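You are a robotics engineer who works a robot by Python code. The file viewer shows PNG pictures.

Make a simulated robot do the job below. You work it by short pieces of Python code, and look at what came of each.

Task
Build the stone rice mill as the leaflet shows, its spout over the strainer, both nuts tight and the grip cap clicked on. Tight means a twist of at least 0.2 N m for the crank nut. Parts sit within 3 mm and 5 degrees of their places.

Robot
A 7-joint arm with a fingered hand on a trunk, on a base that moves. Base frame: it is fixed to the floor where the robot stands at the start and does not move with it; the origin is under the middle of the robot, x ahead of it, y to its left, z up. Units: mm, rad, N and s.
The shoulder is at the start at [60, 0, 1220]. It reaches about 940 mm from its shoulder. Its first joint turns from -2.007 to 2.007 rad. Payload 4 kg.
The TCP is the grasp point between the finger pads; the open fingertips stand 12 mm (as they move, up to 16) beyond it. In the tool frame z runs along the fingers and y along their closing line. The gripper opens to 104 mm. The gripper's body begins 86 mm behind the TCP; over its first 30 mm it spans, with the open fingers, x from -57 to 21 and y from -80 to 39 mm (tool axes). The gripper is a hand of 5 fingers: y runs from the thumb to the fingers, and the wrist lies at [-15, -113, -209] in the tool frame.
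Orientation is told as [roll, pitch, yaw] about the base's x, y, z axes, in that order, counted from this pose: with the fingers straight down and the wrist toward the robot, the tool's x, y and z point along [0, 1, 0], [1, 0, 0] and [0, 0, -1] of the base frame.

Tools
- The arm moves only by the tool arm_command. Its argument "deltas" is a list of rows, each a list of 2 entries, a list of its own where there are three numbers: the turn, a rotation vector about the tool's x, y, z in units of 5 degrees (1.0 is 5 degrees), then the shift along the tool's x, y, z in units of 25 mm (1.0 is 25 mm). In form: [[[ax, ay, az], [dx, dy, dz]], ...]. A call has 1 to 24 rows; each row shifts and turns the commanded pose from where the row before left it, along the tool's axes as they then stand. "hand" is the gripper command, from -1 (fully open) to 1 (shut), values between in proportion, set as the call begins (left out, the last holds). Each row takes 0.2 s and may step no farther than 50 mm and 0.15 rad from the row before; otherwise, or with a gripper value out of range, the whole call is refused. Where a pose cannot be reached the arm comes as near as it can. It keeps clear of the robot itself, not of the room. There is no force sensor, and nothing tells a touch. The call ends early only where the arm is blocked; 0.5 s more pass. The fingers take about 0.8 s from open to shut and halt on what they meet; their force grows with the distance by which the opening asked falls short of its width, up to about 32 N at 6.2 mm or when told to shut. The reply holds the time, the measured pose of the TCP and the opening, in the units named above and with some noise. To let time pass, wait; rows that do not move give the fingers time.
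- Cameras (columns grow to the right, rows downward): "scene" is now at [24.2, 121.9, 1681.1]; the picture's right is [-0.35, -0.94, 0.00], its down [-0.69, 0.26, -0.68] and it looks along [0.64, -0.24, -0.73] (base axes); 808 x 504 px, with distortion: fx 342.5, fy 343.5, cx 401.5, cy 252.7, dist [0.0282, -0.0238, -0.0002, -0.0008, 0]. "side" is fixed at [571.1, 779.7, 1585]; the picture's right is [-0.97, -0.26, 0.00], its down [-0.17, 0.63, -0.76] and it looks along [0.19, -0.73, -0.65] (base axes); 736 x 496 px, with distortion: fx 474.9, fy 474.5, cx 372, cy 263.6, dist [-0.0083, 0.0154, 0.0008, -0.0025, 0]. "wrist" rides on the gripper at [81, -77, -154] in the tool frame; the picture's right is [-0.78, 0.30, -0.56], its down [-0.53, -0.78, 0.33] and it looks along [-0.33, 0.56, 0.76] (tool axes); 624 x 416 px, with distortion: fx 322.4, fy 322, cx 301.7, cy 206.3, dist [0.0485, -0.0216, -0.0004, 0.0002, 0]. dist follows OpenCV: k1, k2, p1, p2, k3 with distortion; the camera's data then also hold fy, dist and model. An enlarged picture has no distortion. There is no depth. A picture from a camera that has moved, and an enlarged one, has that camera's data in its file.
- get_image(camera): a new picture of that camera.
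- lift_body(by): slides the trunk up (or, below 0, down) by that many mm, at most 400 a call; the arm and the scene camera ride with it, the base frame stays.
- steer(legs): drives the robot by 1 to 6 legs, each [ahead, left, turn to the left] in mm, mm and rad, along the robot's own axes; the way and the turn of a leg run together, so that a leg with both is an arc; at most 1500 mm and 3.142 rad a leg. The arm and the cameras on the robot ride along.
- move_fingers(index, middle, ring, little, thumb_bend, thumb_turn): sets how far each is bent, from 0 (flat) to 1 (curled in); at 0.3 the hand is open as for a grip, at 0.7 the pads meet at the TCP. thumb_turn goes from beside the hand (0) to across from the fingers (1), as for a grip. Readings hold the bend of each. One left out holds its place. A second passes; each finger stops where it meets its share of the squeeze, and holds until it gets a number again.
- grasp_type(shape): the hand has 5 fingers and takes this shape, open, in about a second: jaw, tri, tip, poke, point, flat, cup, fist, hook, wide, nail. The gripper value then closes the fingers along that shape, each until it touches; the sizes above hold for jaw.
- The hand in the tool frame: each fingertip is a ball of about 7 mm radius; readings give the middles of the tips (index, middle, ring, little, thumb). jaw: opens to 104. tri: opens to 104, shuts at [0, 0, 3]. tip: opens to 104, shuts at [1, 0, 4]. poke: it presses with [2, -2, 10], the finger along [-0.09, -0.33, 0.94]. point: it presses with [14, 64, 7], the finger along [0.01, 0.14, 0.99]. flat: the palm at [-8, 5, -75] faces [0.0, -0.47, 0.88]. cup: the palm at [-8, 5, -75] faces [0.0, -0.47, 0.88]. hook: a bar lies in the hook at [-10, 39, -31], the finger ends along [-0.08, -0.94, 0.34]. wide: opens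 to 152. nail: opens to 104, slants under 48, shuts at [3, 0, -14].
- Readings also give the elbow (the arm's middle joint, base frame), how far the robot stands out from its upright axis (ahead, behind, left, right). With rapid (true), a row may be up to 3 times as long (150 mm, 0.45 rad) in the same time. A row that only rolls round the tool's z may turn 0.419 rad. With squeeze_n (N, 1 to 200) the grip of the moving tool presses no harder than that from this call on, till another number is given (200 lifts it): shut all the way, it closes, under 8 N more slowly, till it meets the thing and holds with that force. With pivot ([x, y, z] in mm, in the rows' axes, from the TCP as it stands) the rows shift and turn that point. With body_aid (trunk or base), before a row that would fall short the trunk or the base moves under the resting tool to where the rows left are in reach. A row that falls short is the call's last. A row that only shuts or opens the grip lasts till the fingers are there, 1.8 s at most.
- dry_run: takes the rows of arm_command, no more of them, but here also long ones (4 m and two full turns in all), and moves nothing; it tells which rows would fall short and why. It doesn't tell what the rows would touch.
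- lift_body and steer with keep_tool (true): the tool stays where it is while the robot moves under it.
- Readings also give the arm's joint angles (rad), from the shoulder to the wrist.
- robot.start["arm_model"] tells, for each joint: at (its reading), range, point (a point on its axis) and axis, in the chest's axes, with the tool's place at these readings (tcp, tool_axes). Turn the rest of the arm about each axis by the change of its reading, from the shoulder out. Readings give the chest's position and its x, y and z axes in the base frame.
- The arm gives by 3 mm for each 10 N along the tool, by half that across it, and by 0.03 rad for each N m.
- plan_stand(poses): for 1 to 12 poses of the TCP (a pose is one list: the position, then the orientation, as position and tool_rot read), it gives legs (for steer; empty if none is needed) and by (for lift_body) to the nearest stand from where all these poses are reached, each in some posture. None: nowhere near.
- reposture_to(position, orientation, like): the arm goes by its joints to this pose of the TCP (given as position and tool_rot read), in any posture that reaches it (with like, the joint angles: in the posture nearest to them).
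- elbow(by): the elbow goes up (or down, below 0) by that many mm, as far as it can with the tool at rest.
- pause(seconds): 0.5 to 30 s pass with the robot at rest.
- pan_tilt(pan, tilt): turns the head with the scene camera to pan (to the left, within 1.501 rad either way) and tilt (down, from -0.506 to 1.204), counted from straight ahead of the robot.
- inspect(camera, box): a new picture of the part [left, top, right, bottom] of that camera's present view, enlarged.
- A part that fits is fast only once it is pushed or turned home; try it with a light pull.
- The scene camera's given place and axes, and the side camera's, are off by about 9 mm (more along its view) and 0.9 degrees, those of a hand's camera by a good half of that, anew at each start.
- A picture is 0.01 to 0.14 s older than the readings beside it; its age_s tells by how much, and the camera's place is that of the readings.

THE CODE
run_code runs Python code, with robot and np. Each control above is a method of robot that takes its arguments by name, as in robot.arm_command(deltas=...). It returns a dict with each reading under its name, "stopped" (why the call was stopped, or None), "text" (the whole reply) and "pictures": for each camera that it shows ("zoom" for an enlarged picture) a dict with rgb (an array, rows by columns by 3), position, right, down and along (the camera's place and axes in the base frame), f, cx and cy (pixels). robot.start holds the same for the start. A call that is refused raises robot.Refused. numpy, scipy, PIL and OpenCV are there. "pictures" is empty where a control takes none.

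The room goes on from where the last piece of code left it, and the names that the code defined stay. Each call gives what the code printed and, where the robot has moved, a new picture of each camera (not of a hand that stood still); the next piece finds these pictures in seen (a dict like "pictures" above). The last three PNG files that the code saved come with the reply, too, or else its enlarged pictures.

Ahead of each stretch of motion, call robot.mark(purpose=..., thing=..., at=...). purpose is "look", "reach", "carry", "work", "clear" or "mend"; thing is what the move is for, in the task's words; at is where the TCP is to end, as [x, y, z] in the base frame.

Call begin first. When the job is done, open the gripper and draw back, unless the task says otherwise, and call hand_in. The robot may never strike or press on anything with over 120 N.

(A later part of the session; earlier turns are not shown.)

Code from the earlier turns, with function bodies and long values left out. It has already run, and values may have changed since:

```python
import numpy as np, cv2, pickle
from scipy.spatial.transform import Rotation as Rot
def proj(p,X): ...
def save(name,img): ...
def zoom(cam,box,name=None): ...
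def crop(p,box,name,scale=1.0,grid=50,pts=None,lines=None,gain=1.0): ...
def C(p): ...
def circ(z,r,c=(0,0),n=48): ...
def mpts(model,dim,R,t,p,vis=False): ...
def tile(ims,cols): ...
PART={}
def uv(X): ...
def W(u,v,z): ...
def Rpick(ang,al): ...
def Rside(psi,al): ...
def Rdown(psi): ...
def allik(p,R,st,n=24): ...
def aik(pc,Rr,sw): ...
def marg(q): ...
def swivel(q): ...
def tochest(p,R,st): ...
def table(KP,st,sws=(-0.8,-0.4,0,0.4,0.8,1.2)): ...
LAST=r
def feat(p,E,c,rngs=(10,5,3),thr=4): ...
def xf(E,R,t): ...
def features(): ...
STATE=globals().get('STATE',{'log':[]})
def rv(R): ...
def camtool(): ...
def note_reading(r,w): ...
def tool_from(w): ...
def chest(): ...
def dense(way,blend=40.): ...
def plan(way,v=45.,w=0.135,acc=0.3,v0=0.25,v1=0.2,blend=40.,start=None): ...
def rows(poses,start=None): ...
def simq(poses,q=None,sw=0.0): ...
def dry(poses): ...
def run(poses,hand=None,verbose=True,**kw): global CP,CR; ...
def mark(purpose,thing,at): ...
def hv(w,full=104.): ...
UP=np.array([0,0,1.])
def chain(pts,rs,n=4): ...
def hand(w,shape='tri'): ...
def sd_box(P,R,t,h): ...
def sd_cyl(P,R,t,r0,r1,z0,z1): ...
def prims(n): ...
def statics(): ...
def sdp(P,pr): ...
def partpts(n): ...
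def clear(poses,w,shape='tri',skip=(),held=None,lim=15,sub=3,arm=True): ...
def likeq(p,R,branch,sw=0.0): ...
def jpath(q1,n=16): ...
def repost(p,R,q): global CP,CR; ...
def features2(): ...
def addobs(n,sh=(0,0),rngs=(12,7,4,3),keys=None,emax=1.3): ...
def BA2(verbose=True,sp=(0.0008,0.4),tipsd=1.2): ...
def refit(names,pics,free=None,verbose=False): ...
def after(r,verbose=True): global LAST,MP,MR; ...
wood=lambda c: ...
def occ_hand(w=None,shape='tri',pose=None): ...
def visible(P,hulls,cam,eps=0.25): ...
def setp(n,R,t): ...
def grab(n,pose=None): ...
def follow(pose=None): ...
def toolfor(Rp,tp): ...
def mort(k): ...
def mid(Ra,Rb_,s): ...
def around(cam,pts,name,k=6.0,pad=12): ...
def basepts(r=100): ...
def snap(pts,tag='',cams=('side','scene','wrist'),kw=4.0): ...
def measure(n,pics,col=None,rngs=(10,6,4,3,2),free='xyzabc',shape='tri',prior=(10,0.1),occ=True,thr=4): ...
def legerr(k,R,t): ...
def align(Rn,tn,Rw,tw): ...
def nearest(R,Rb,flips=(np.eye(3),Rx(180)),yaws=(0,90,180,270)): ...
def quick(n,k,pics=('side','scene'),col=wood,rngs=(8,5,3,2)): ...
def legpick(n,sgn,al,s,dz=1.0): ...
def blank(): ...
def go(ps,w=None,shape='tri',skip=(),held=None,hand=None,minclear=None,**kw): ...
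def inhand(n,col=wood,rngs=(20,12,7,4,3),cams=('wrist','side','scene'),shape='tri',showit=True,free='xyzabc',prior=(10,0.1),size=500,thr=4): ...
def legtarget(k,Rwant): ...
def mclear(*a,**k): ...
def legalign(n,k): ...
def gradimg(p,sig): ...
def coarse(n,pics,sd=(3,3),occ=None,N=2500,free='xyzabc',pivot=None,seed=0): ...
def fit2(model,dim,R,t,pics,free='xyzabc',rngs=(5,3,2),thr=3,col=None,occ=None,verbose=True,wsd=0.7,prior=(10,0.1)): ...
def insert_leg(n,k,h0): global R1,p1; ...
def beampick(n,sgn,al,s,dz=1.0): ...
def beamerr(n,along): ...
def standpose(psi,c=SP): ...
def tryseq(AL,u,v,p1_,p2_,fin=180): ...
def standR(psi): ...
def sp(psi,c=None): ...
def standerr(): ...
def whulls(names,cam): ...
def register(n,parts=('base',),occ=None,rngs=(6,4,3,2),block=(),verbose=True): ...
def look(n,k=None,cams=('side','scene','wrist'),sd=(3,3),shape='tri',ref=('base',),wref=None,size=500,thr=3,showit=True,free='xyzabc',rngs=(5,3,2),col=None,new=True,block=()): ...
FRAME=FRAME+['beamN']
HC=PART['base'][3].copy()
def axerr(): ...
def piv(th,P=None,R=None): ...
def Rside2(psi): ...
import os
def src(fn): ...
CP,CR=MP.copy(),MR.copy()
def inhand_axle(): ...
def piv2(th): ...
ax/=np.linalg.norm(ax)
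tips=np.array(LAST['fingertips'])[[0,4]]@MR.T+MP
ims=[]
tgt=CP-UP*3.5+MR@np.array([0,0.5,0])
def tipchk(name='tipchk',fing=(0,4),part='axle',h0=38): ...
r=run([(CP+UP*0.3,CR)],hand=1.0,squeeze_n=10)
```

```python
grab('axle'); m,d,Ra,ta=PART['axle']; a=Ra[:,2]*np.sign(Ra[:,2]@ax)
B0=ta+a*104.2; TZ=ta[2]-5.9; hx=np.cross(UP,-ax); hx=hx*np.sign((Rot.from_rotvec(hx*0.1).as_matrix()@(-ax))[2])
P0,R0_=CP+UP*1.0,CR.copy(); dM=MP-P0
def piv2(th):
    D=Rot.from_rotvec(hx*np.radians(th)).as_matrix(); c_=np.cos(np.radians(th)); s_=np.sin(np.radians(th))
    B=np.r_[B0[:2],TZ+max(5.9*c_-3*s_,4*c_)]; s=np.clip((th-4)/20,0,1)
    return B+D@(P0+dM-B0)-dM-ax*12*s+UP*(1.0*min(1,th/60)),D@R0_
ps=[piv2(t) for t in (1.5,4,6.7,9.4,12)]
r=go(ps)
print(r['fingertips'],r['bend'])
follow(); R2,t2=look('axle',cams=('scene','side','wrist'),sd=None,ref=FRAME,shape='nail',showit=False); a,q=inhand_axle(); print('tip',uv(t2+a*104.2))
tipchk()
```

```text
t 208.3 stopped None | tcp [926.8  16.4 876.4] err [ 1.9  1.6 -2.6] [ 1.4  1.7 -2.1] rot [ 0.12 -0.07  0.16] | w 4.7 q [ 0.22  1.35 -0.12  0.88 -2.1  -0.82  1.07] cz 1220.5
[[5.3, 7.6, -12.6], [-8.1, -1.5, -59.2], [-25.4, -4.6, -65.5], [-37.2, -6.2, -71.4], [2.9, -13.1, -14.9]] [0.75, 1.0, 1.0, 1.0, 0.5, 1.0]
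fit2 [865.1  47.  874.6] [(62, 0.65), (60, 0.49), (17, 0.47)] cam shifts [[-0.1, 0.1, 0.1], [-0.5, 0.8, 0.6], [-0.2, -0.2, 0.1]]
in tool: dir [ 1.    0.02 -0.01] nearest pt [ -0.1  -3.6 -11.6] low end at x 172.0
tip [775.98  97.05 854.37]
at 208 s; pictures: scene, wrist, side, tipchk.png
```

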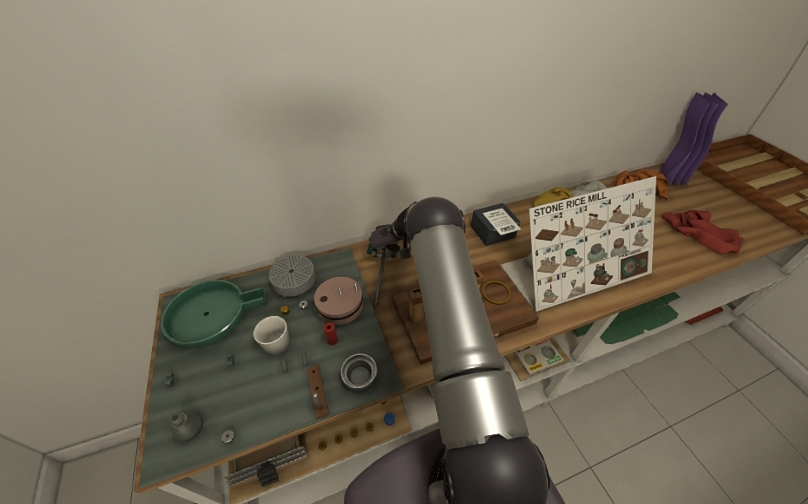

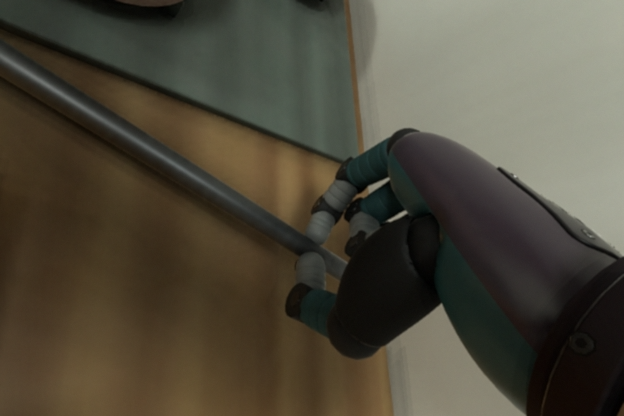

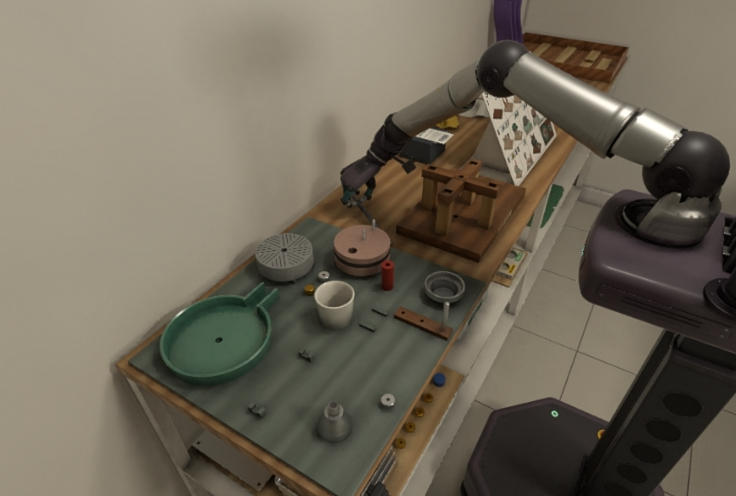

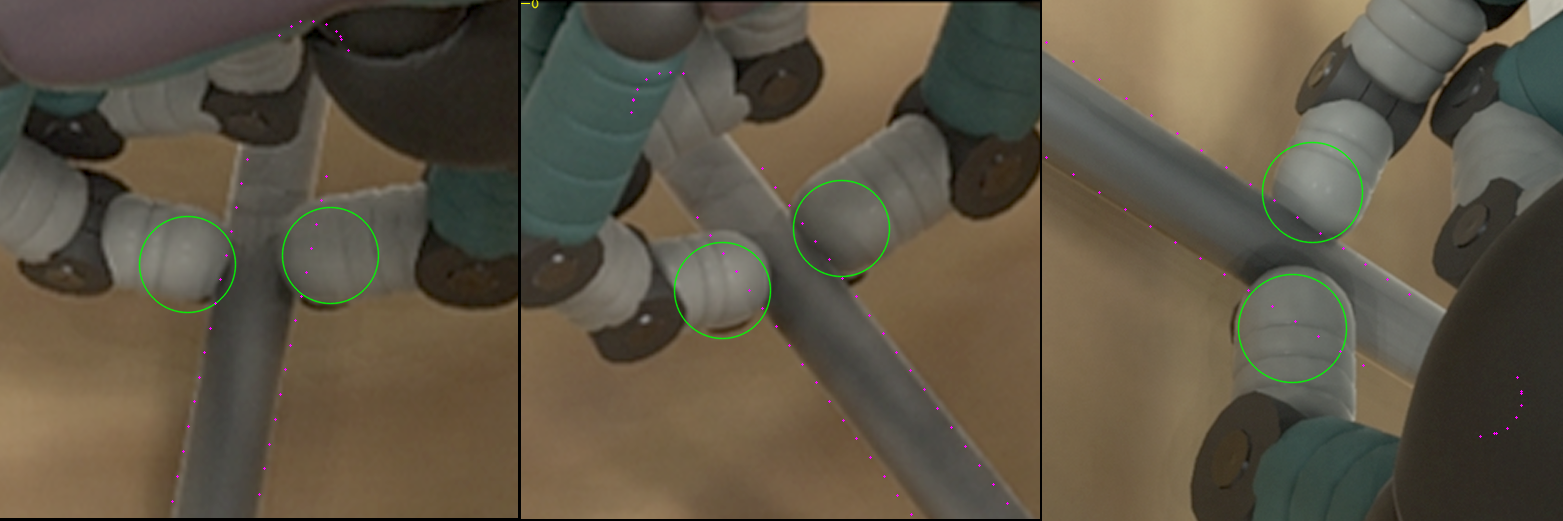

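```python
ps=plan([piv2(t)+(0,) for t in np.arange(14,57,2)],v=18,w=0.1,blend=0); print(len(ps))
r=go(ps)
print(r['fingertips'],r['bend'])
follow(); R2,t2=look('axle',cams=('scene','side','wrist'),sd=None,ref=FRAME,shape='nail',showit=False); a,q=inhand_axle(); print('tip',uv(t2+a*104.2))
tipchk()
```

```text
10
t 210.9 stopped None | tcp [876.7  42.2 987.9] err [ 2.9 -0.1 -1.2] [ 3.3 -0.6 -0.9] rot [ 0.18  0.07 -0.13] | w 4.6 q [ 0.24  0.92  0.09  1.76 -0.57 -0.67 -0.98] cz 1218.8
[[5.0, 7.0, -12.8], [-8.1, -1.5, -59.2], [-25.4, -4.6, -65.5], [-37.2, -6.2, -71.4], [2.9, -13.1, -14.9]] [0.75, 1.0, 1.0, 1.0, 0.5, 1.0]
fit2 [831.5  63.9 937.4] [(36, 0.62), (45, 0.61), (39, 0.36)] cam shifts [[0.3, 0.2, -0.2], [-0.5, 0.5, 0.5], [0.2, -0.9, -0.4]]
in tool: dir [ 1.    0.02 -0.01] nearest pt [ -0.1  -3.7 -12.5] low end at x 174.2
tip [780.2   93.91 851.8 ]
at 211 s; pictures: scene, wrist, side, tipchk.png
```

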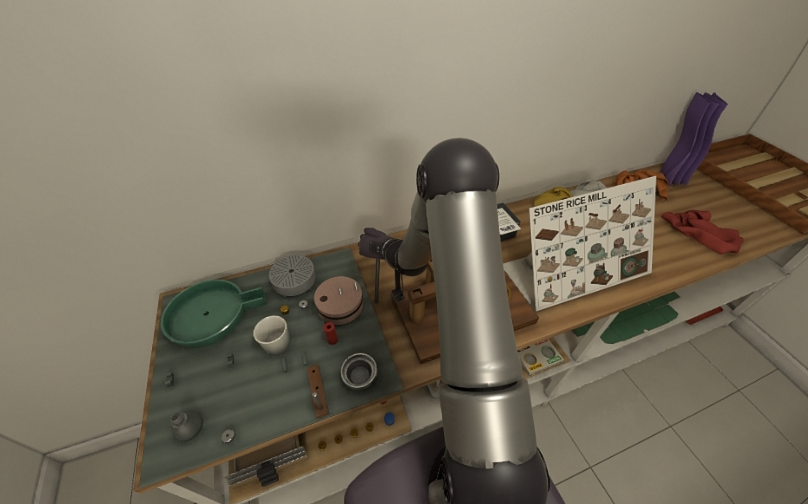

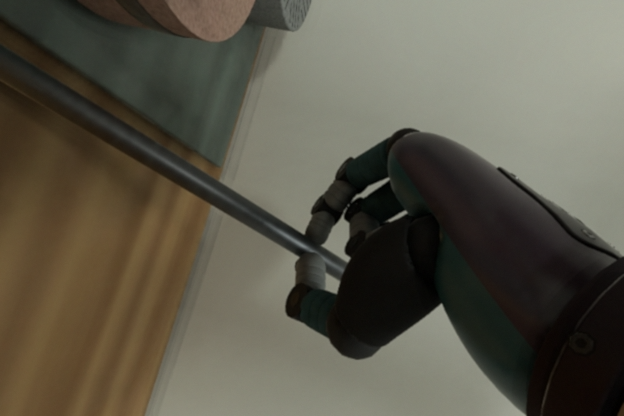

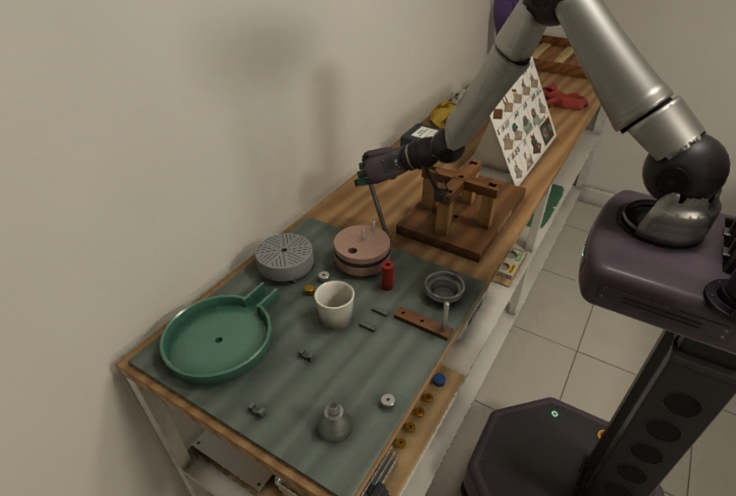

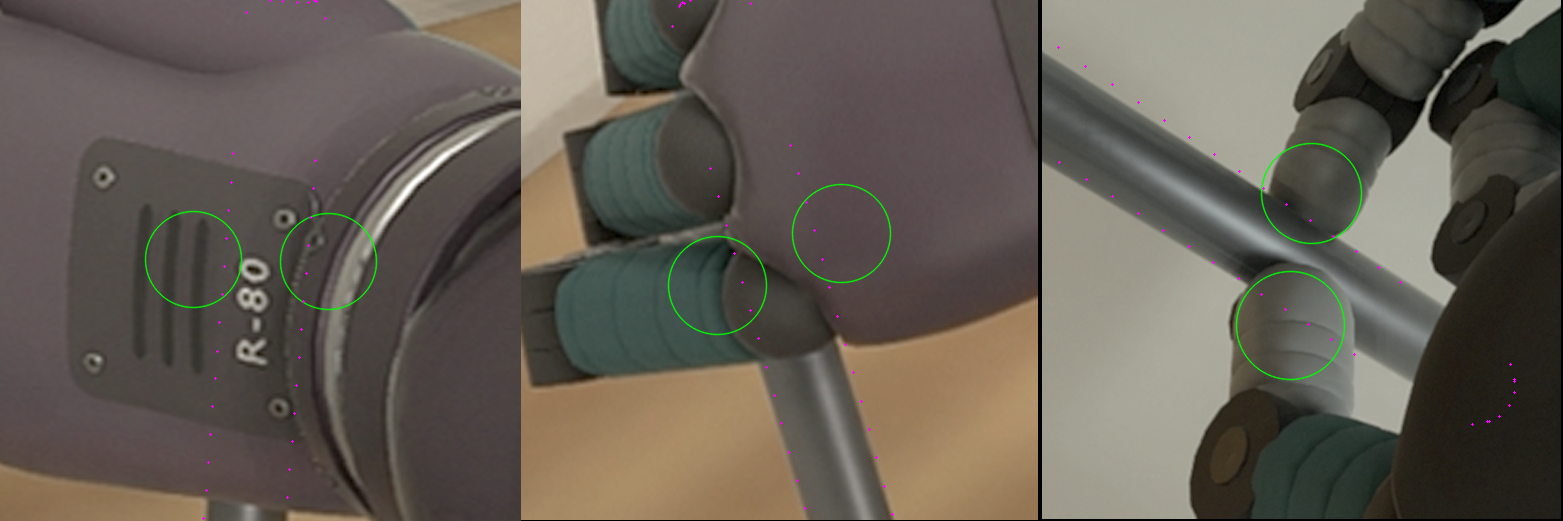

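```python
grab('axle'); Rh,th_=STATE['T']; ah=Rh[:,2]*np.sign(Rh[0,2]); tiph=th_+ah*104.2; print(ah,tiph)
def axpose(tip,R0=None,dirn=-UP):
    R0=Rside2(-29) if R0 is None else R0
    v=np.cross(R0@ah,dirn); Rr=Rot.from_rotvec(v/np.linalg.norm(v)*np.arcsin(np.linalg.norm(v))).as_matrix()@R0
    return np.array(tip)-Rr@tiph,Rr
hp_,hR_=axpose(np.r_[HC[:2],997.3+12])
p86,R86=piv2(86); tip86=p86+R86@tiph; print(uv(tip86))
lift=axpose(tip86+W(-6,-10,70))[0]; top=axpose(np.r_[(tip86[:2]*0.62+HC[:2]*0.38),1030])[0]
way=[piv2(t)+(0,) for t in np.arange(58,85,2)]+[(p86+UP*1.5,R86,12),(lift,hR_,50),(top,hR_,60),(hp_+UP*20,hR_,25),(hp_,hR_)]
ps=plan(way,v=26,w=0.1,acc=0.2); print(len(ps)); print(dry(ps)[:50]); clear(ps,8,'nail',held=('axle',(MP,MR)),lim=25)
fin=[axpose(np.r_[HC[:2],z]) for z in (990,950,900,858)]
clear(fin,8,'nail',skip=('axle',),lim=30); print(dry(ps[::2]+[ps[-1]]+fin)[:200])
```

```text
[ 1.    0.02 -0.01] [174.08  -0.62 -14.26]
[777.55  93.2  849.32]
21
every row is in reach
fingertips at the last pose,
clear: table/HELD -2.1@5, mat/HELD 2.0@5, beamF/camera 9.6@0, beamN/HELD 12.3@20, beamF/HELD 16.1@20, leg_left/camera 22.4@0 of 21
clear: beamF/index 15.0@3, beamN/palm 16.1@3, beamN/thumb 19.6@3, beamN/wrist 21.1@3, beamN/index 23.1@3, beamF/thumb 26.2@3, leg_far/palm 27.0@3, leg_far/thumb 28.1@3 of 4
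every row is in reach
fingertips at the last pose, as now bent (base frame): [[631.0, -262.0, 1026.0], [592.0, -235.0, 1039.0], [586.0, -232.0, 1056.0], [581.0, -228.0, 1068.0], [615.0, -275.0, 1028.0
at 211 s; pictures: scene, wrist, side
```

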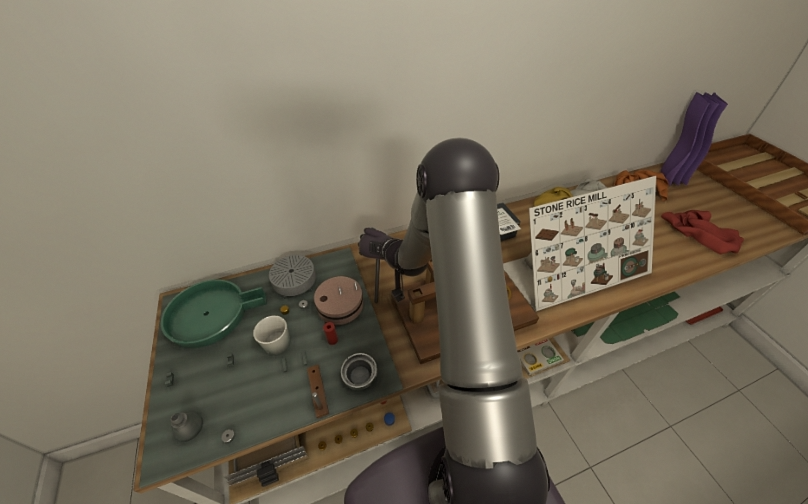

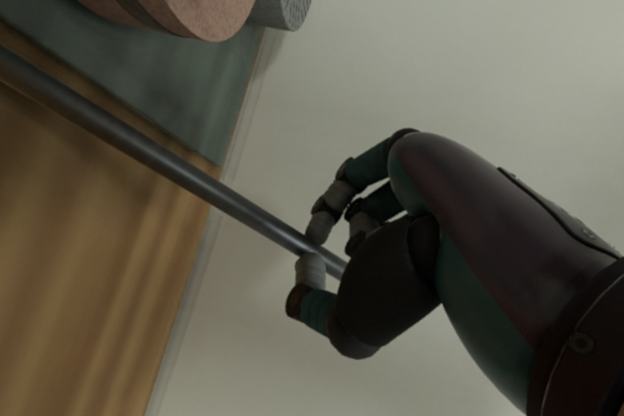

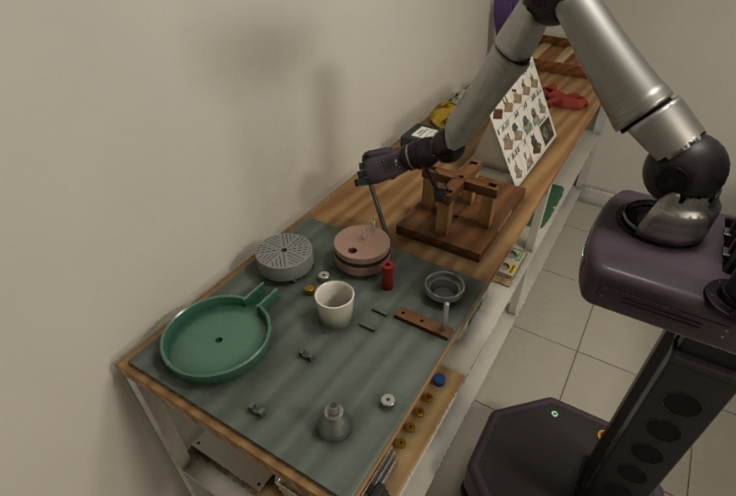

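```python
way=[(piv2(t)[0]+UP*2*np.clip((t-62)/20,0,1),piv2(t)[1],0) for t in np.arange(58,85,2)]+[(p86+UP*3.5,R86,12),(lift,hR_,50),(top,hR_,60),(hp_+UP*20,hR_,25),(hp_,hR_)]
ps=plan(way,v=26,w=0.1,acc=0.2)
mark('carry','axle',axpose(np.r_[HC[:2],858])[0])
r=go(ps); print(r['fingertips'])
follow(); R2,t2=look('axle',sd=(2,1.5),ref=FRAME,wref=FRAME,shape='nail'); axerr()
```

```text
t 215.8 stopped None | tcp [ 685.5  -78.5 1184.5] err [-1.  -0.2  1. ] [-3.2  0.2 -0.2] rot [ 0.04  0.02 -0.14] | w 4.2 q [ 0.45  0.48 -0.27  2.38 -0.81 -1.46 -1.29] cz 1220.4
[[4.4, 6.7, -14.3], [-8.1, -1.5, -59.2], [-25.0, -3.9, -65.3], [-37.2, -6.2, -71.4], [2.9, -13.1, -14.9]]
reg w1 shift [-0.3 -0.4 -0.6] [ 0.03 -0.05  0.01] n 21 med 0.5
coarse [ 5.   0.6 -0.9] [ 0.8 -2.6  0.1] score 1.929
fit2 [ 677.8  -75.  1113.4] [(63, 0.66), (30, 0.26), (73, 0.04)] cam shifts [[-1.1, 3.4, 1.7], [1.1, -0.7, -1.6], [-0.7, -0.1, -0.0]]
   tip [  8.9   2.  131.1] z 1009.6 | at beam top [9.5 2.2] at base [15.2  3.9] lean [-2.73 -0.85] | in tool: dir [-1.   -0.05 -0.03] centre [71.   0.5 -9.2]
at 216 s; pictures: scene, wrist, side, c545340.png
```

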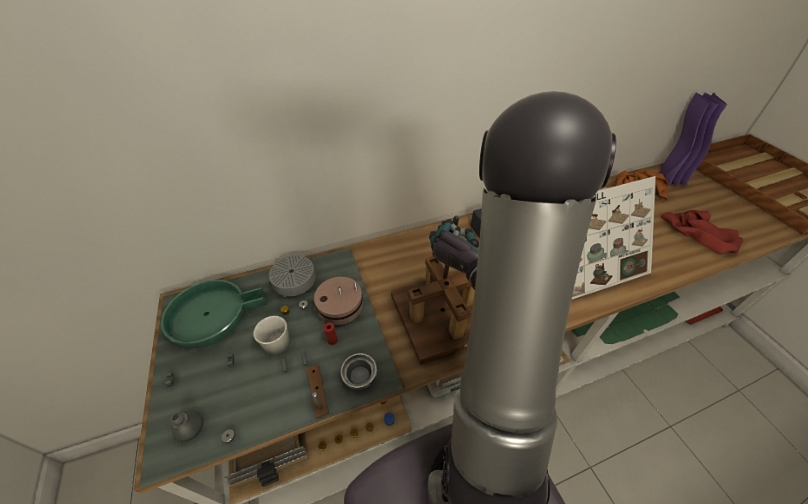

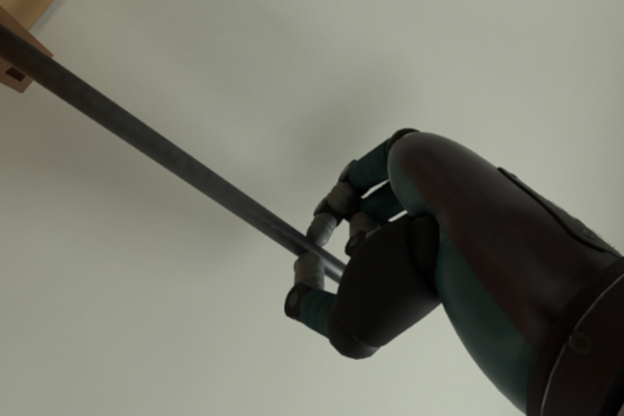

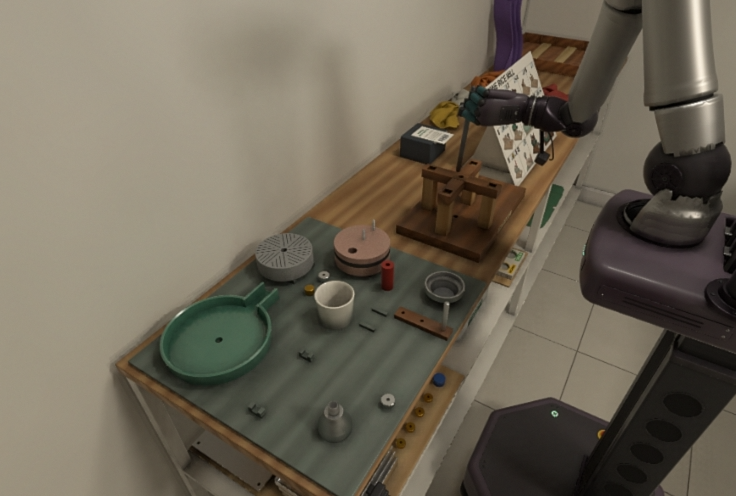

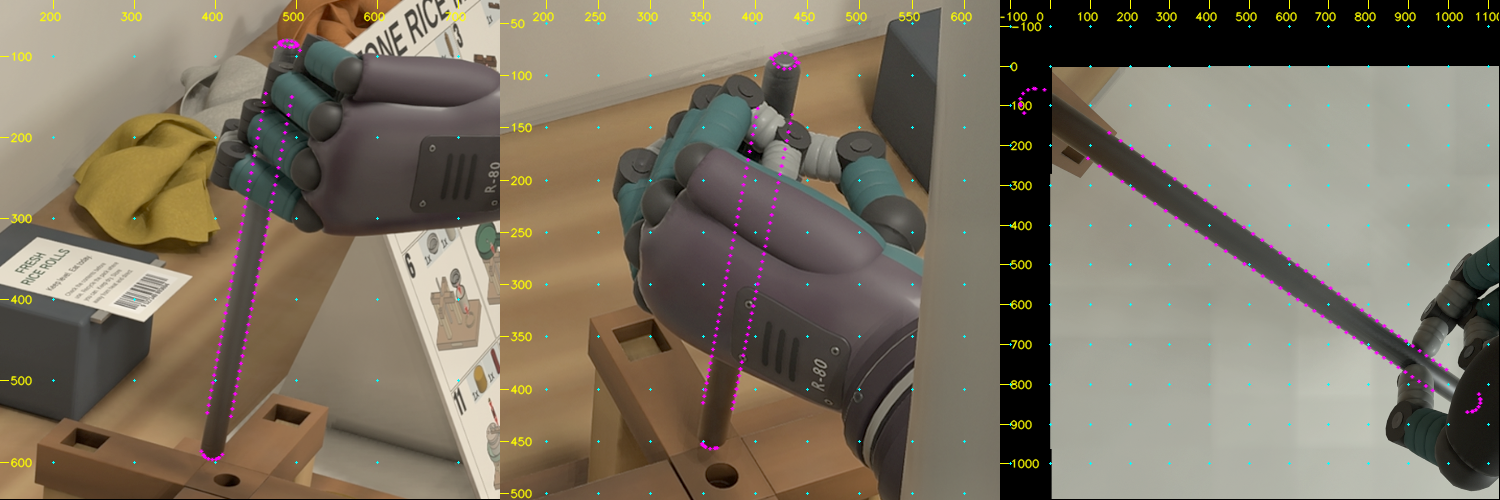

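```python
BH=(PART['beamN'][3]+PART['beamF'][3])/2
def axfix(z,gain=1.0):
    m,d,R,t=PART['axle']; a=R[:,2]*np.sign(R[2,2]); tip=t-a*104.2
    v=np.cross(a,UP); D=Rot.from_rotvec(v*gain).as_matrix()
    return np.r_[(BH[:2]+HC[:2])/2,z]+D@(CP-tip),D@CR
grab('axle'); r=go(plan([axfix(1001.5)],v=8,w=0.025))
follow(); R2,t2=look('axle',sd=(1.5,1),ref=FRAME,shape='nail'); axerr()
```

```text
t 217.2 stopped None | tcp [ 686.5  -77.2 1175.4] err [0.8 0.3 0.1] [ 0.3  1.1 -0.1] rot [-0.   -0.11 -0.13] | w 4.2 q [ 0.43  0.47 -0.28  2.38 -0.82 -1.4  -1.29] cz 1220.4
coarse [ 1.1 -0.1  0.7] [ 0.  -0.3 -0.2] score 1.804
fit2 [ 676.5  -74.7 1105.1] [(63, 0.61), (32, 0.53), (73, 0.05)] cam shifts [[-2.2, 6.4, 3.2], [1.7, -1.1, -2.2], [-0.4, 0.1, -0.0]]
   tip [  3.8   0.7 122.6] z 1001.1 | at beam top [3.9 0.7] at base [5.2 0.6] lean [-0.64  0.05] | in tool: dir [-1.   -0.06 -0.03] centre [70.5  1.  -8.3]
at 217 s; pictures: scene, wrist, side, c545783.png
```

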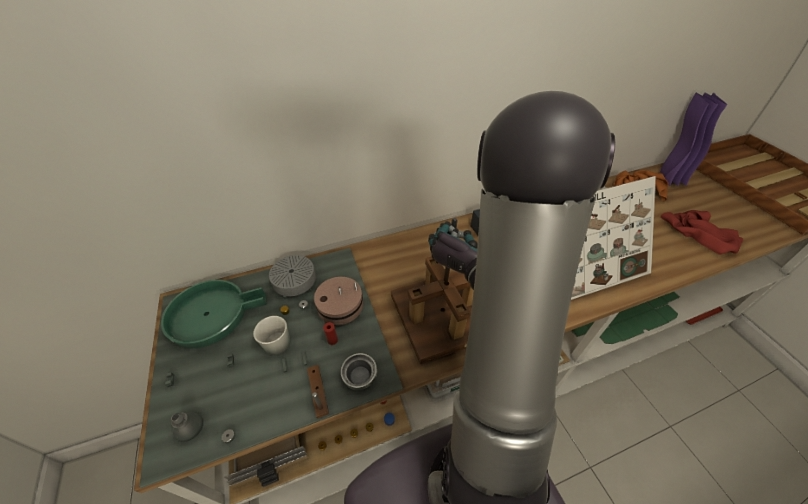

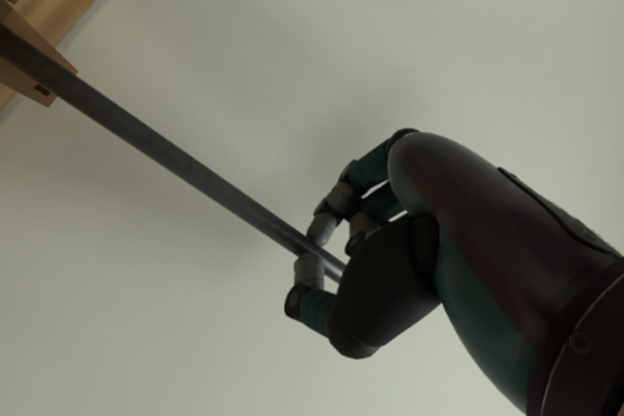

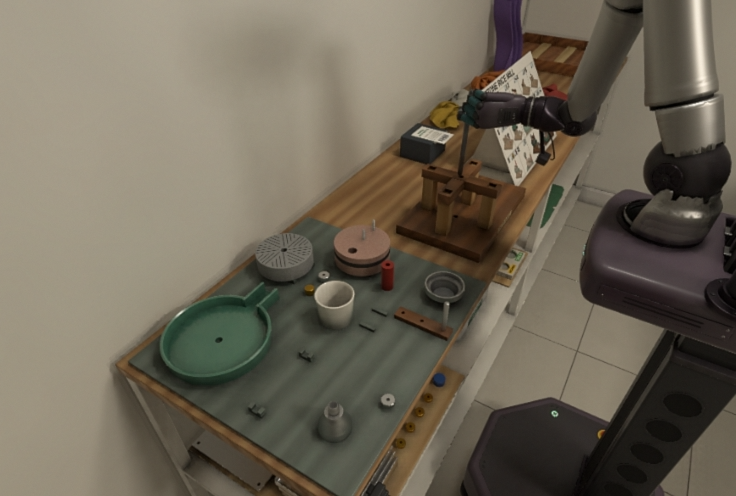

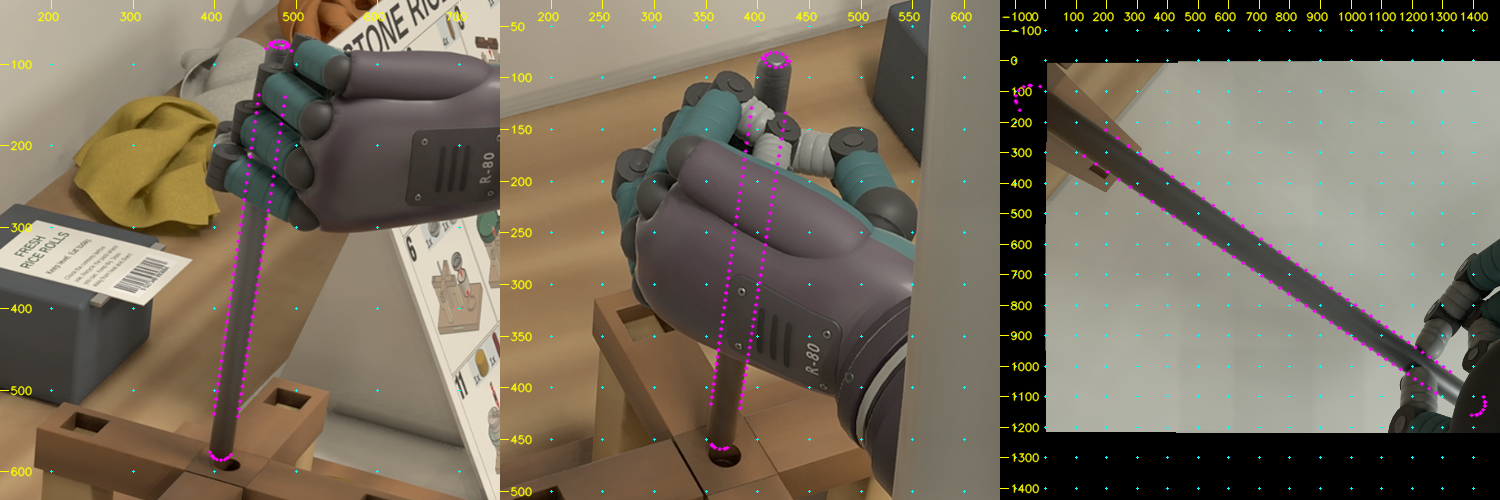

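```python
def closeup(X,pics,half=25,size=600,name='cu',items=(),gain=1.6,cols=None):
    ims=[]
    for k in pics:
        p=C(k); c=proj(p,X)[0]; s=p['f']/((X-p['position'])@p['along']); h=half*s; box=np.round([c[0]-h,c[1]-h,c[0]+h,c[1]+h]); sc=size/(box[2]-box[0])
        im=crop(p,box,None,sc,1000,gain=gain)
        for it in items:
            if isinstance(it,str): P,T,v=mpts(*PART[it],p,True); P=P[v]; col=(255,0,255)
            else: P=np.array(it)[:,:3]; col=(0,255,0)
            for u in (proj(p,P)-box[:2])*sc:
                if abs(u).max()<3000: cv2.circle(im,(int(u[0]*16),int(u[1]*16)),20,col,-1,cv2.LINE_AA,4)
        ims.append(im)
    out=tile(ims,cols or len(ims))
    if name: save(name,out)
    return out
Hh=np.r_[BH[:2],997.1]
def vcyl(c,r,z0,z1,p,n=12):
    p=C(p); e=c-p['position']; s=np.cross(e,UP); s/=np.linalg.norm(s)
    return np.array([np.r_[c[:2],z]+sg*r*s for z in np.linspace(z0,z1,n) for sg in(1,-1)])
ims=[closeup(Hh+UP*12,[k],28,700,None,[circ(0,6.7,n=24)[:,:3]+Hh,vcyl(Hh,5.9,997,1040,k)]) for k in('s1','h1')]
save('cu',tile(ims,2))
for k in('s1','h1'): print(k,uv(Hh-C(k)['position']))
```

```text
s1 [ 353.58 -989.91 -592.23]
h1 [ 474.8  -291.89 -685.63]
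at 217 s; pictures: cu.png
```

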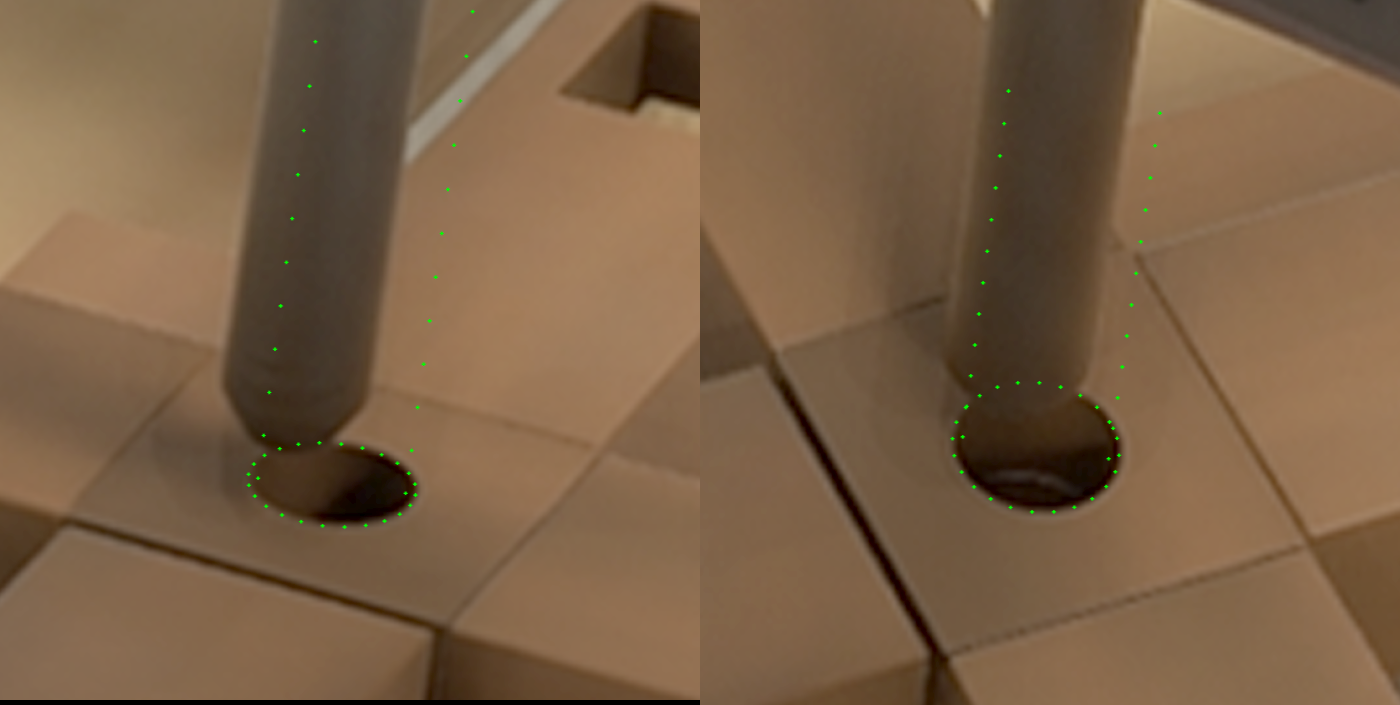

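```python
grab('axle'); p1,R1=axfix(1000.0); p1=p1+W(-0.3,0.3,0)
r=go([((CP+p1)/2+UP*0.5,mid(CR,R1,.5)),(p1,R1),(p1,R1),(p1-UP*3,R1),(p1-UP*7,R1)]); print(r['fingertips'])
follow(); R2,t2=look('axle',sd=None,ref=FRAME,shape='nail',showit=False); axerr()
ims=[closeup(Hh+UP*12,[k],28,600,None,[circ(0,6.7,n=24)[:,:3]+Hh,vcyl(Hh,5.9,997,1040,k)]) for k in('s1','h1')]
save('cu',tile(ims,2))
```

```text
t 218.6 stopped None | tcp [ 684.3  -78.6 1168.4] err [ 0.9 -0.8  1.1] [1.  1.7 2.4] rot [ 0.09 -0.46 -0.01] | w 4.2 q [ 0.44  0.5  -0.28  2.38 -0.83 -1.42 -1.3 ] cz 1220.5
[[4.6, 7.2, -13.0], [-8.1, -1.5, -59.2], [-25.0, -3.9, -65.3], [-37.2, -6.2, -71.4], [0.2, -13.3, -14.4]]
fit2 [ 674.2  -76.3 1097.5] [(26, 0.52), (17, 0.28), (16, 0.52)] cam shifts [[-3.2, 8.7, 4.2], [1.4, -0.9, -1.5], [0.2, 0.3, 0.0]]
   tip [  0.2   0.  115.1] z 993.6 | at beam top [0.2 0. ] at base [0. 1.] lean [ 0.09 -0.48] | in tool: dir [-1.   -0.06 -0.02] centre [71.1  0.8 -8. ]
at 219 s; pictures: scene, wrist, side, cu.png
```

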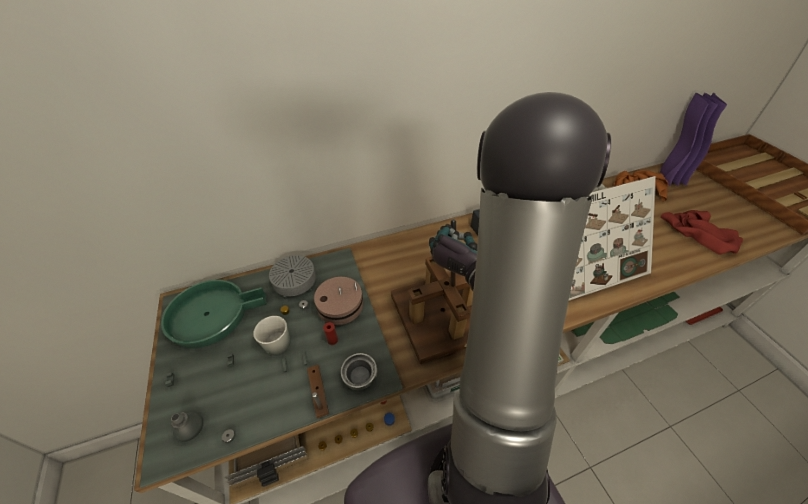

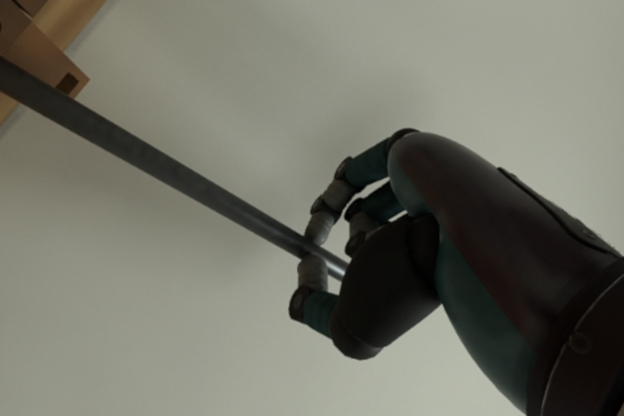

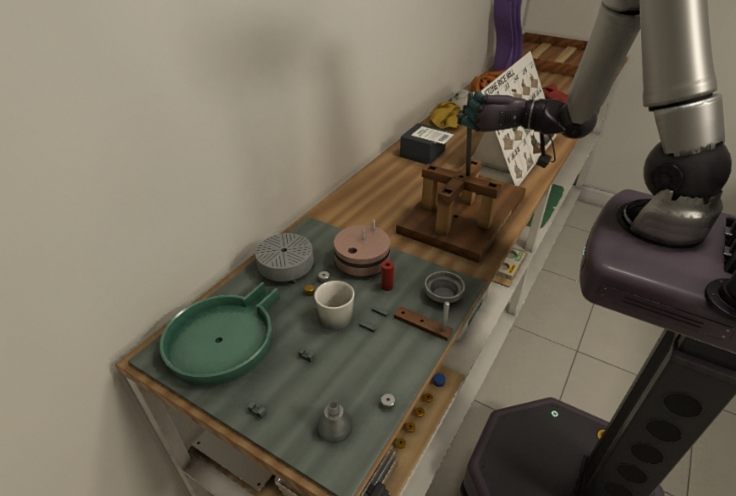

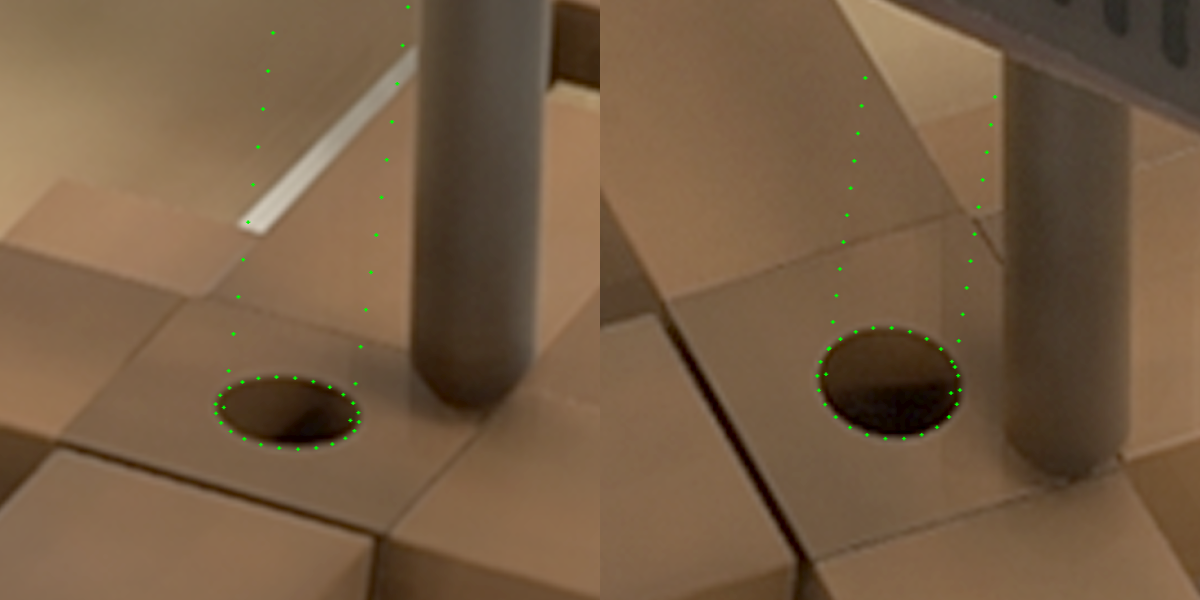

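```python
tipw=Hh+W(-14.7,-10.3,0); pin=MP+MR@np.array([2.5,-3,-12.5]); a=(pin-tipw)/np.linalg.norm(pin-tipw)
xx=np.cross(a,[0,1,0]); xx/=np.linalg.norm(xx); setp('axle',np.c_[xx,np.cross(a,xx),a],tipw+a*104.2)
R2,t2=look('axle',sd=(1.5,1),ref=FRAME,shape='nail',showit=True); axerr()
tipchk()
```

```text
coarse [ 2.3 -1.6 -0.2] [-0.6  0.6 -0.2] score 1.818
fit2 [ 668.7  -80.  1101.4] [(60, 0.6), (29, 0.27), (72, 0.03)] cam shifts [[-1.3, 4.1, 2.1], [0.2, -0.4, -0.5], [-0.2, 0.7, -0.0]]
   tip [-13.6 -11.7 119.5] z 998.0 | at beam top [-13.7 -11.8] at base [-23.5 -19.9] lean [4.71 3.92] | in tool: dir [-1.    0.05  0.01] centre [ 67.7  -5.3 -11. ]
at 219 s; pictures: c546991.png, tipchk.png
```

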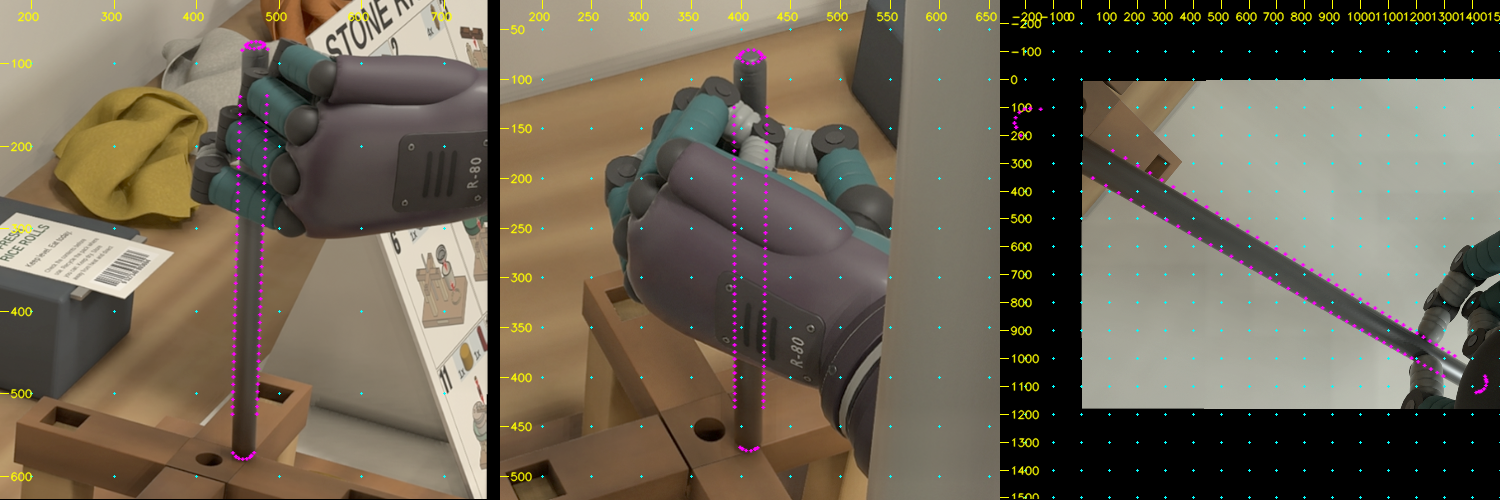

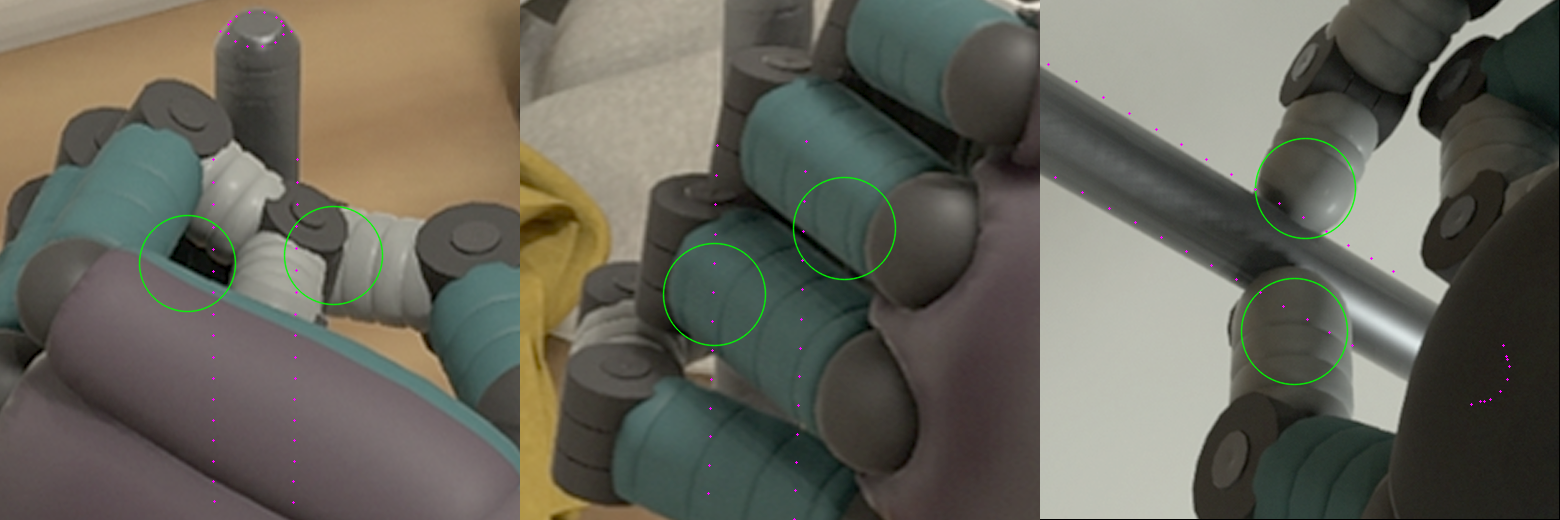

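```python
def axpic(z0=997,half=28):
    ims=[closeup(Hh+UP*12,[k],half,500,None,[circ(0,6.7,n=24)[:,:3]+Hh,'axle']) for k in('s1','h1')]
    save('cu',tile(ims,2))
mark('mend','axle',CP+UP*5)
grab('axle'); r=go([(CP+UP*2.5,CR),(CP+UP*5.5,CR)]); print(r['fingertips'])
follow(); R2,t2=look('axle',sd=(3,3),ref=FRAME,shape='nail',showit=False); axerr(); axpic()
```

```text
t 219.4 stopped None | tcp [ 685.2  -78.1 1171.3] err [ 1.8 -0.4 -1.4] [ 0.5  0.9 -1.6] rot [ 0.14 -0.15 -0.08] | w 4.1 q [ 0.44  0.48 -0.28  2.38 -0.83 -1.4  -1.29] cz 1220.3
[[4.6, 7.2, -13.0], [-8.1, -1.5, -59.2], [-25.0, -3.9, -65.3], [-37.2, -6.2, -71.4], [1.6, -12.7, -15.6]]
coarse [ 2.7 -0.8 -2.4] [-0.1 -2.3 -3.1] score 1.786
fit2 [ 671.3  -79.6 1103.1] [(61, 0.56), (24, 0.25), (72, 0.07)] cam shifts [[-3.7, 10.9, 5.3], [1.8, -1.4, -2.3], [-0.6, 0.7, -0.0]]
   tip [ -7.  -11.1 120.9] z 999.4 | at beam top [ -7.1 -11.3] at base [-12.4 -19.3] lean [2.51 3.84] | in tool: dir [-1.    0.03 -0.03] centre [68.9 -4.3 -9.1]
at 219 s; pictures: scene, wrist, side, cu.png
```

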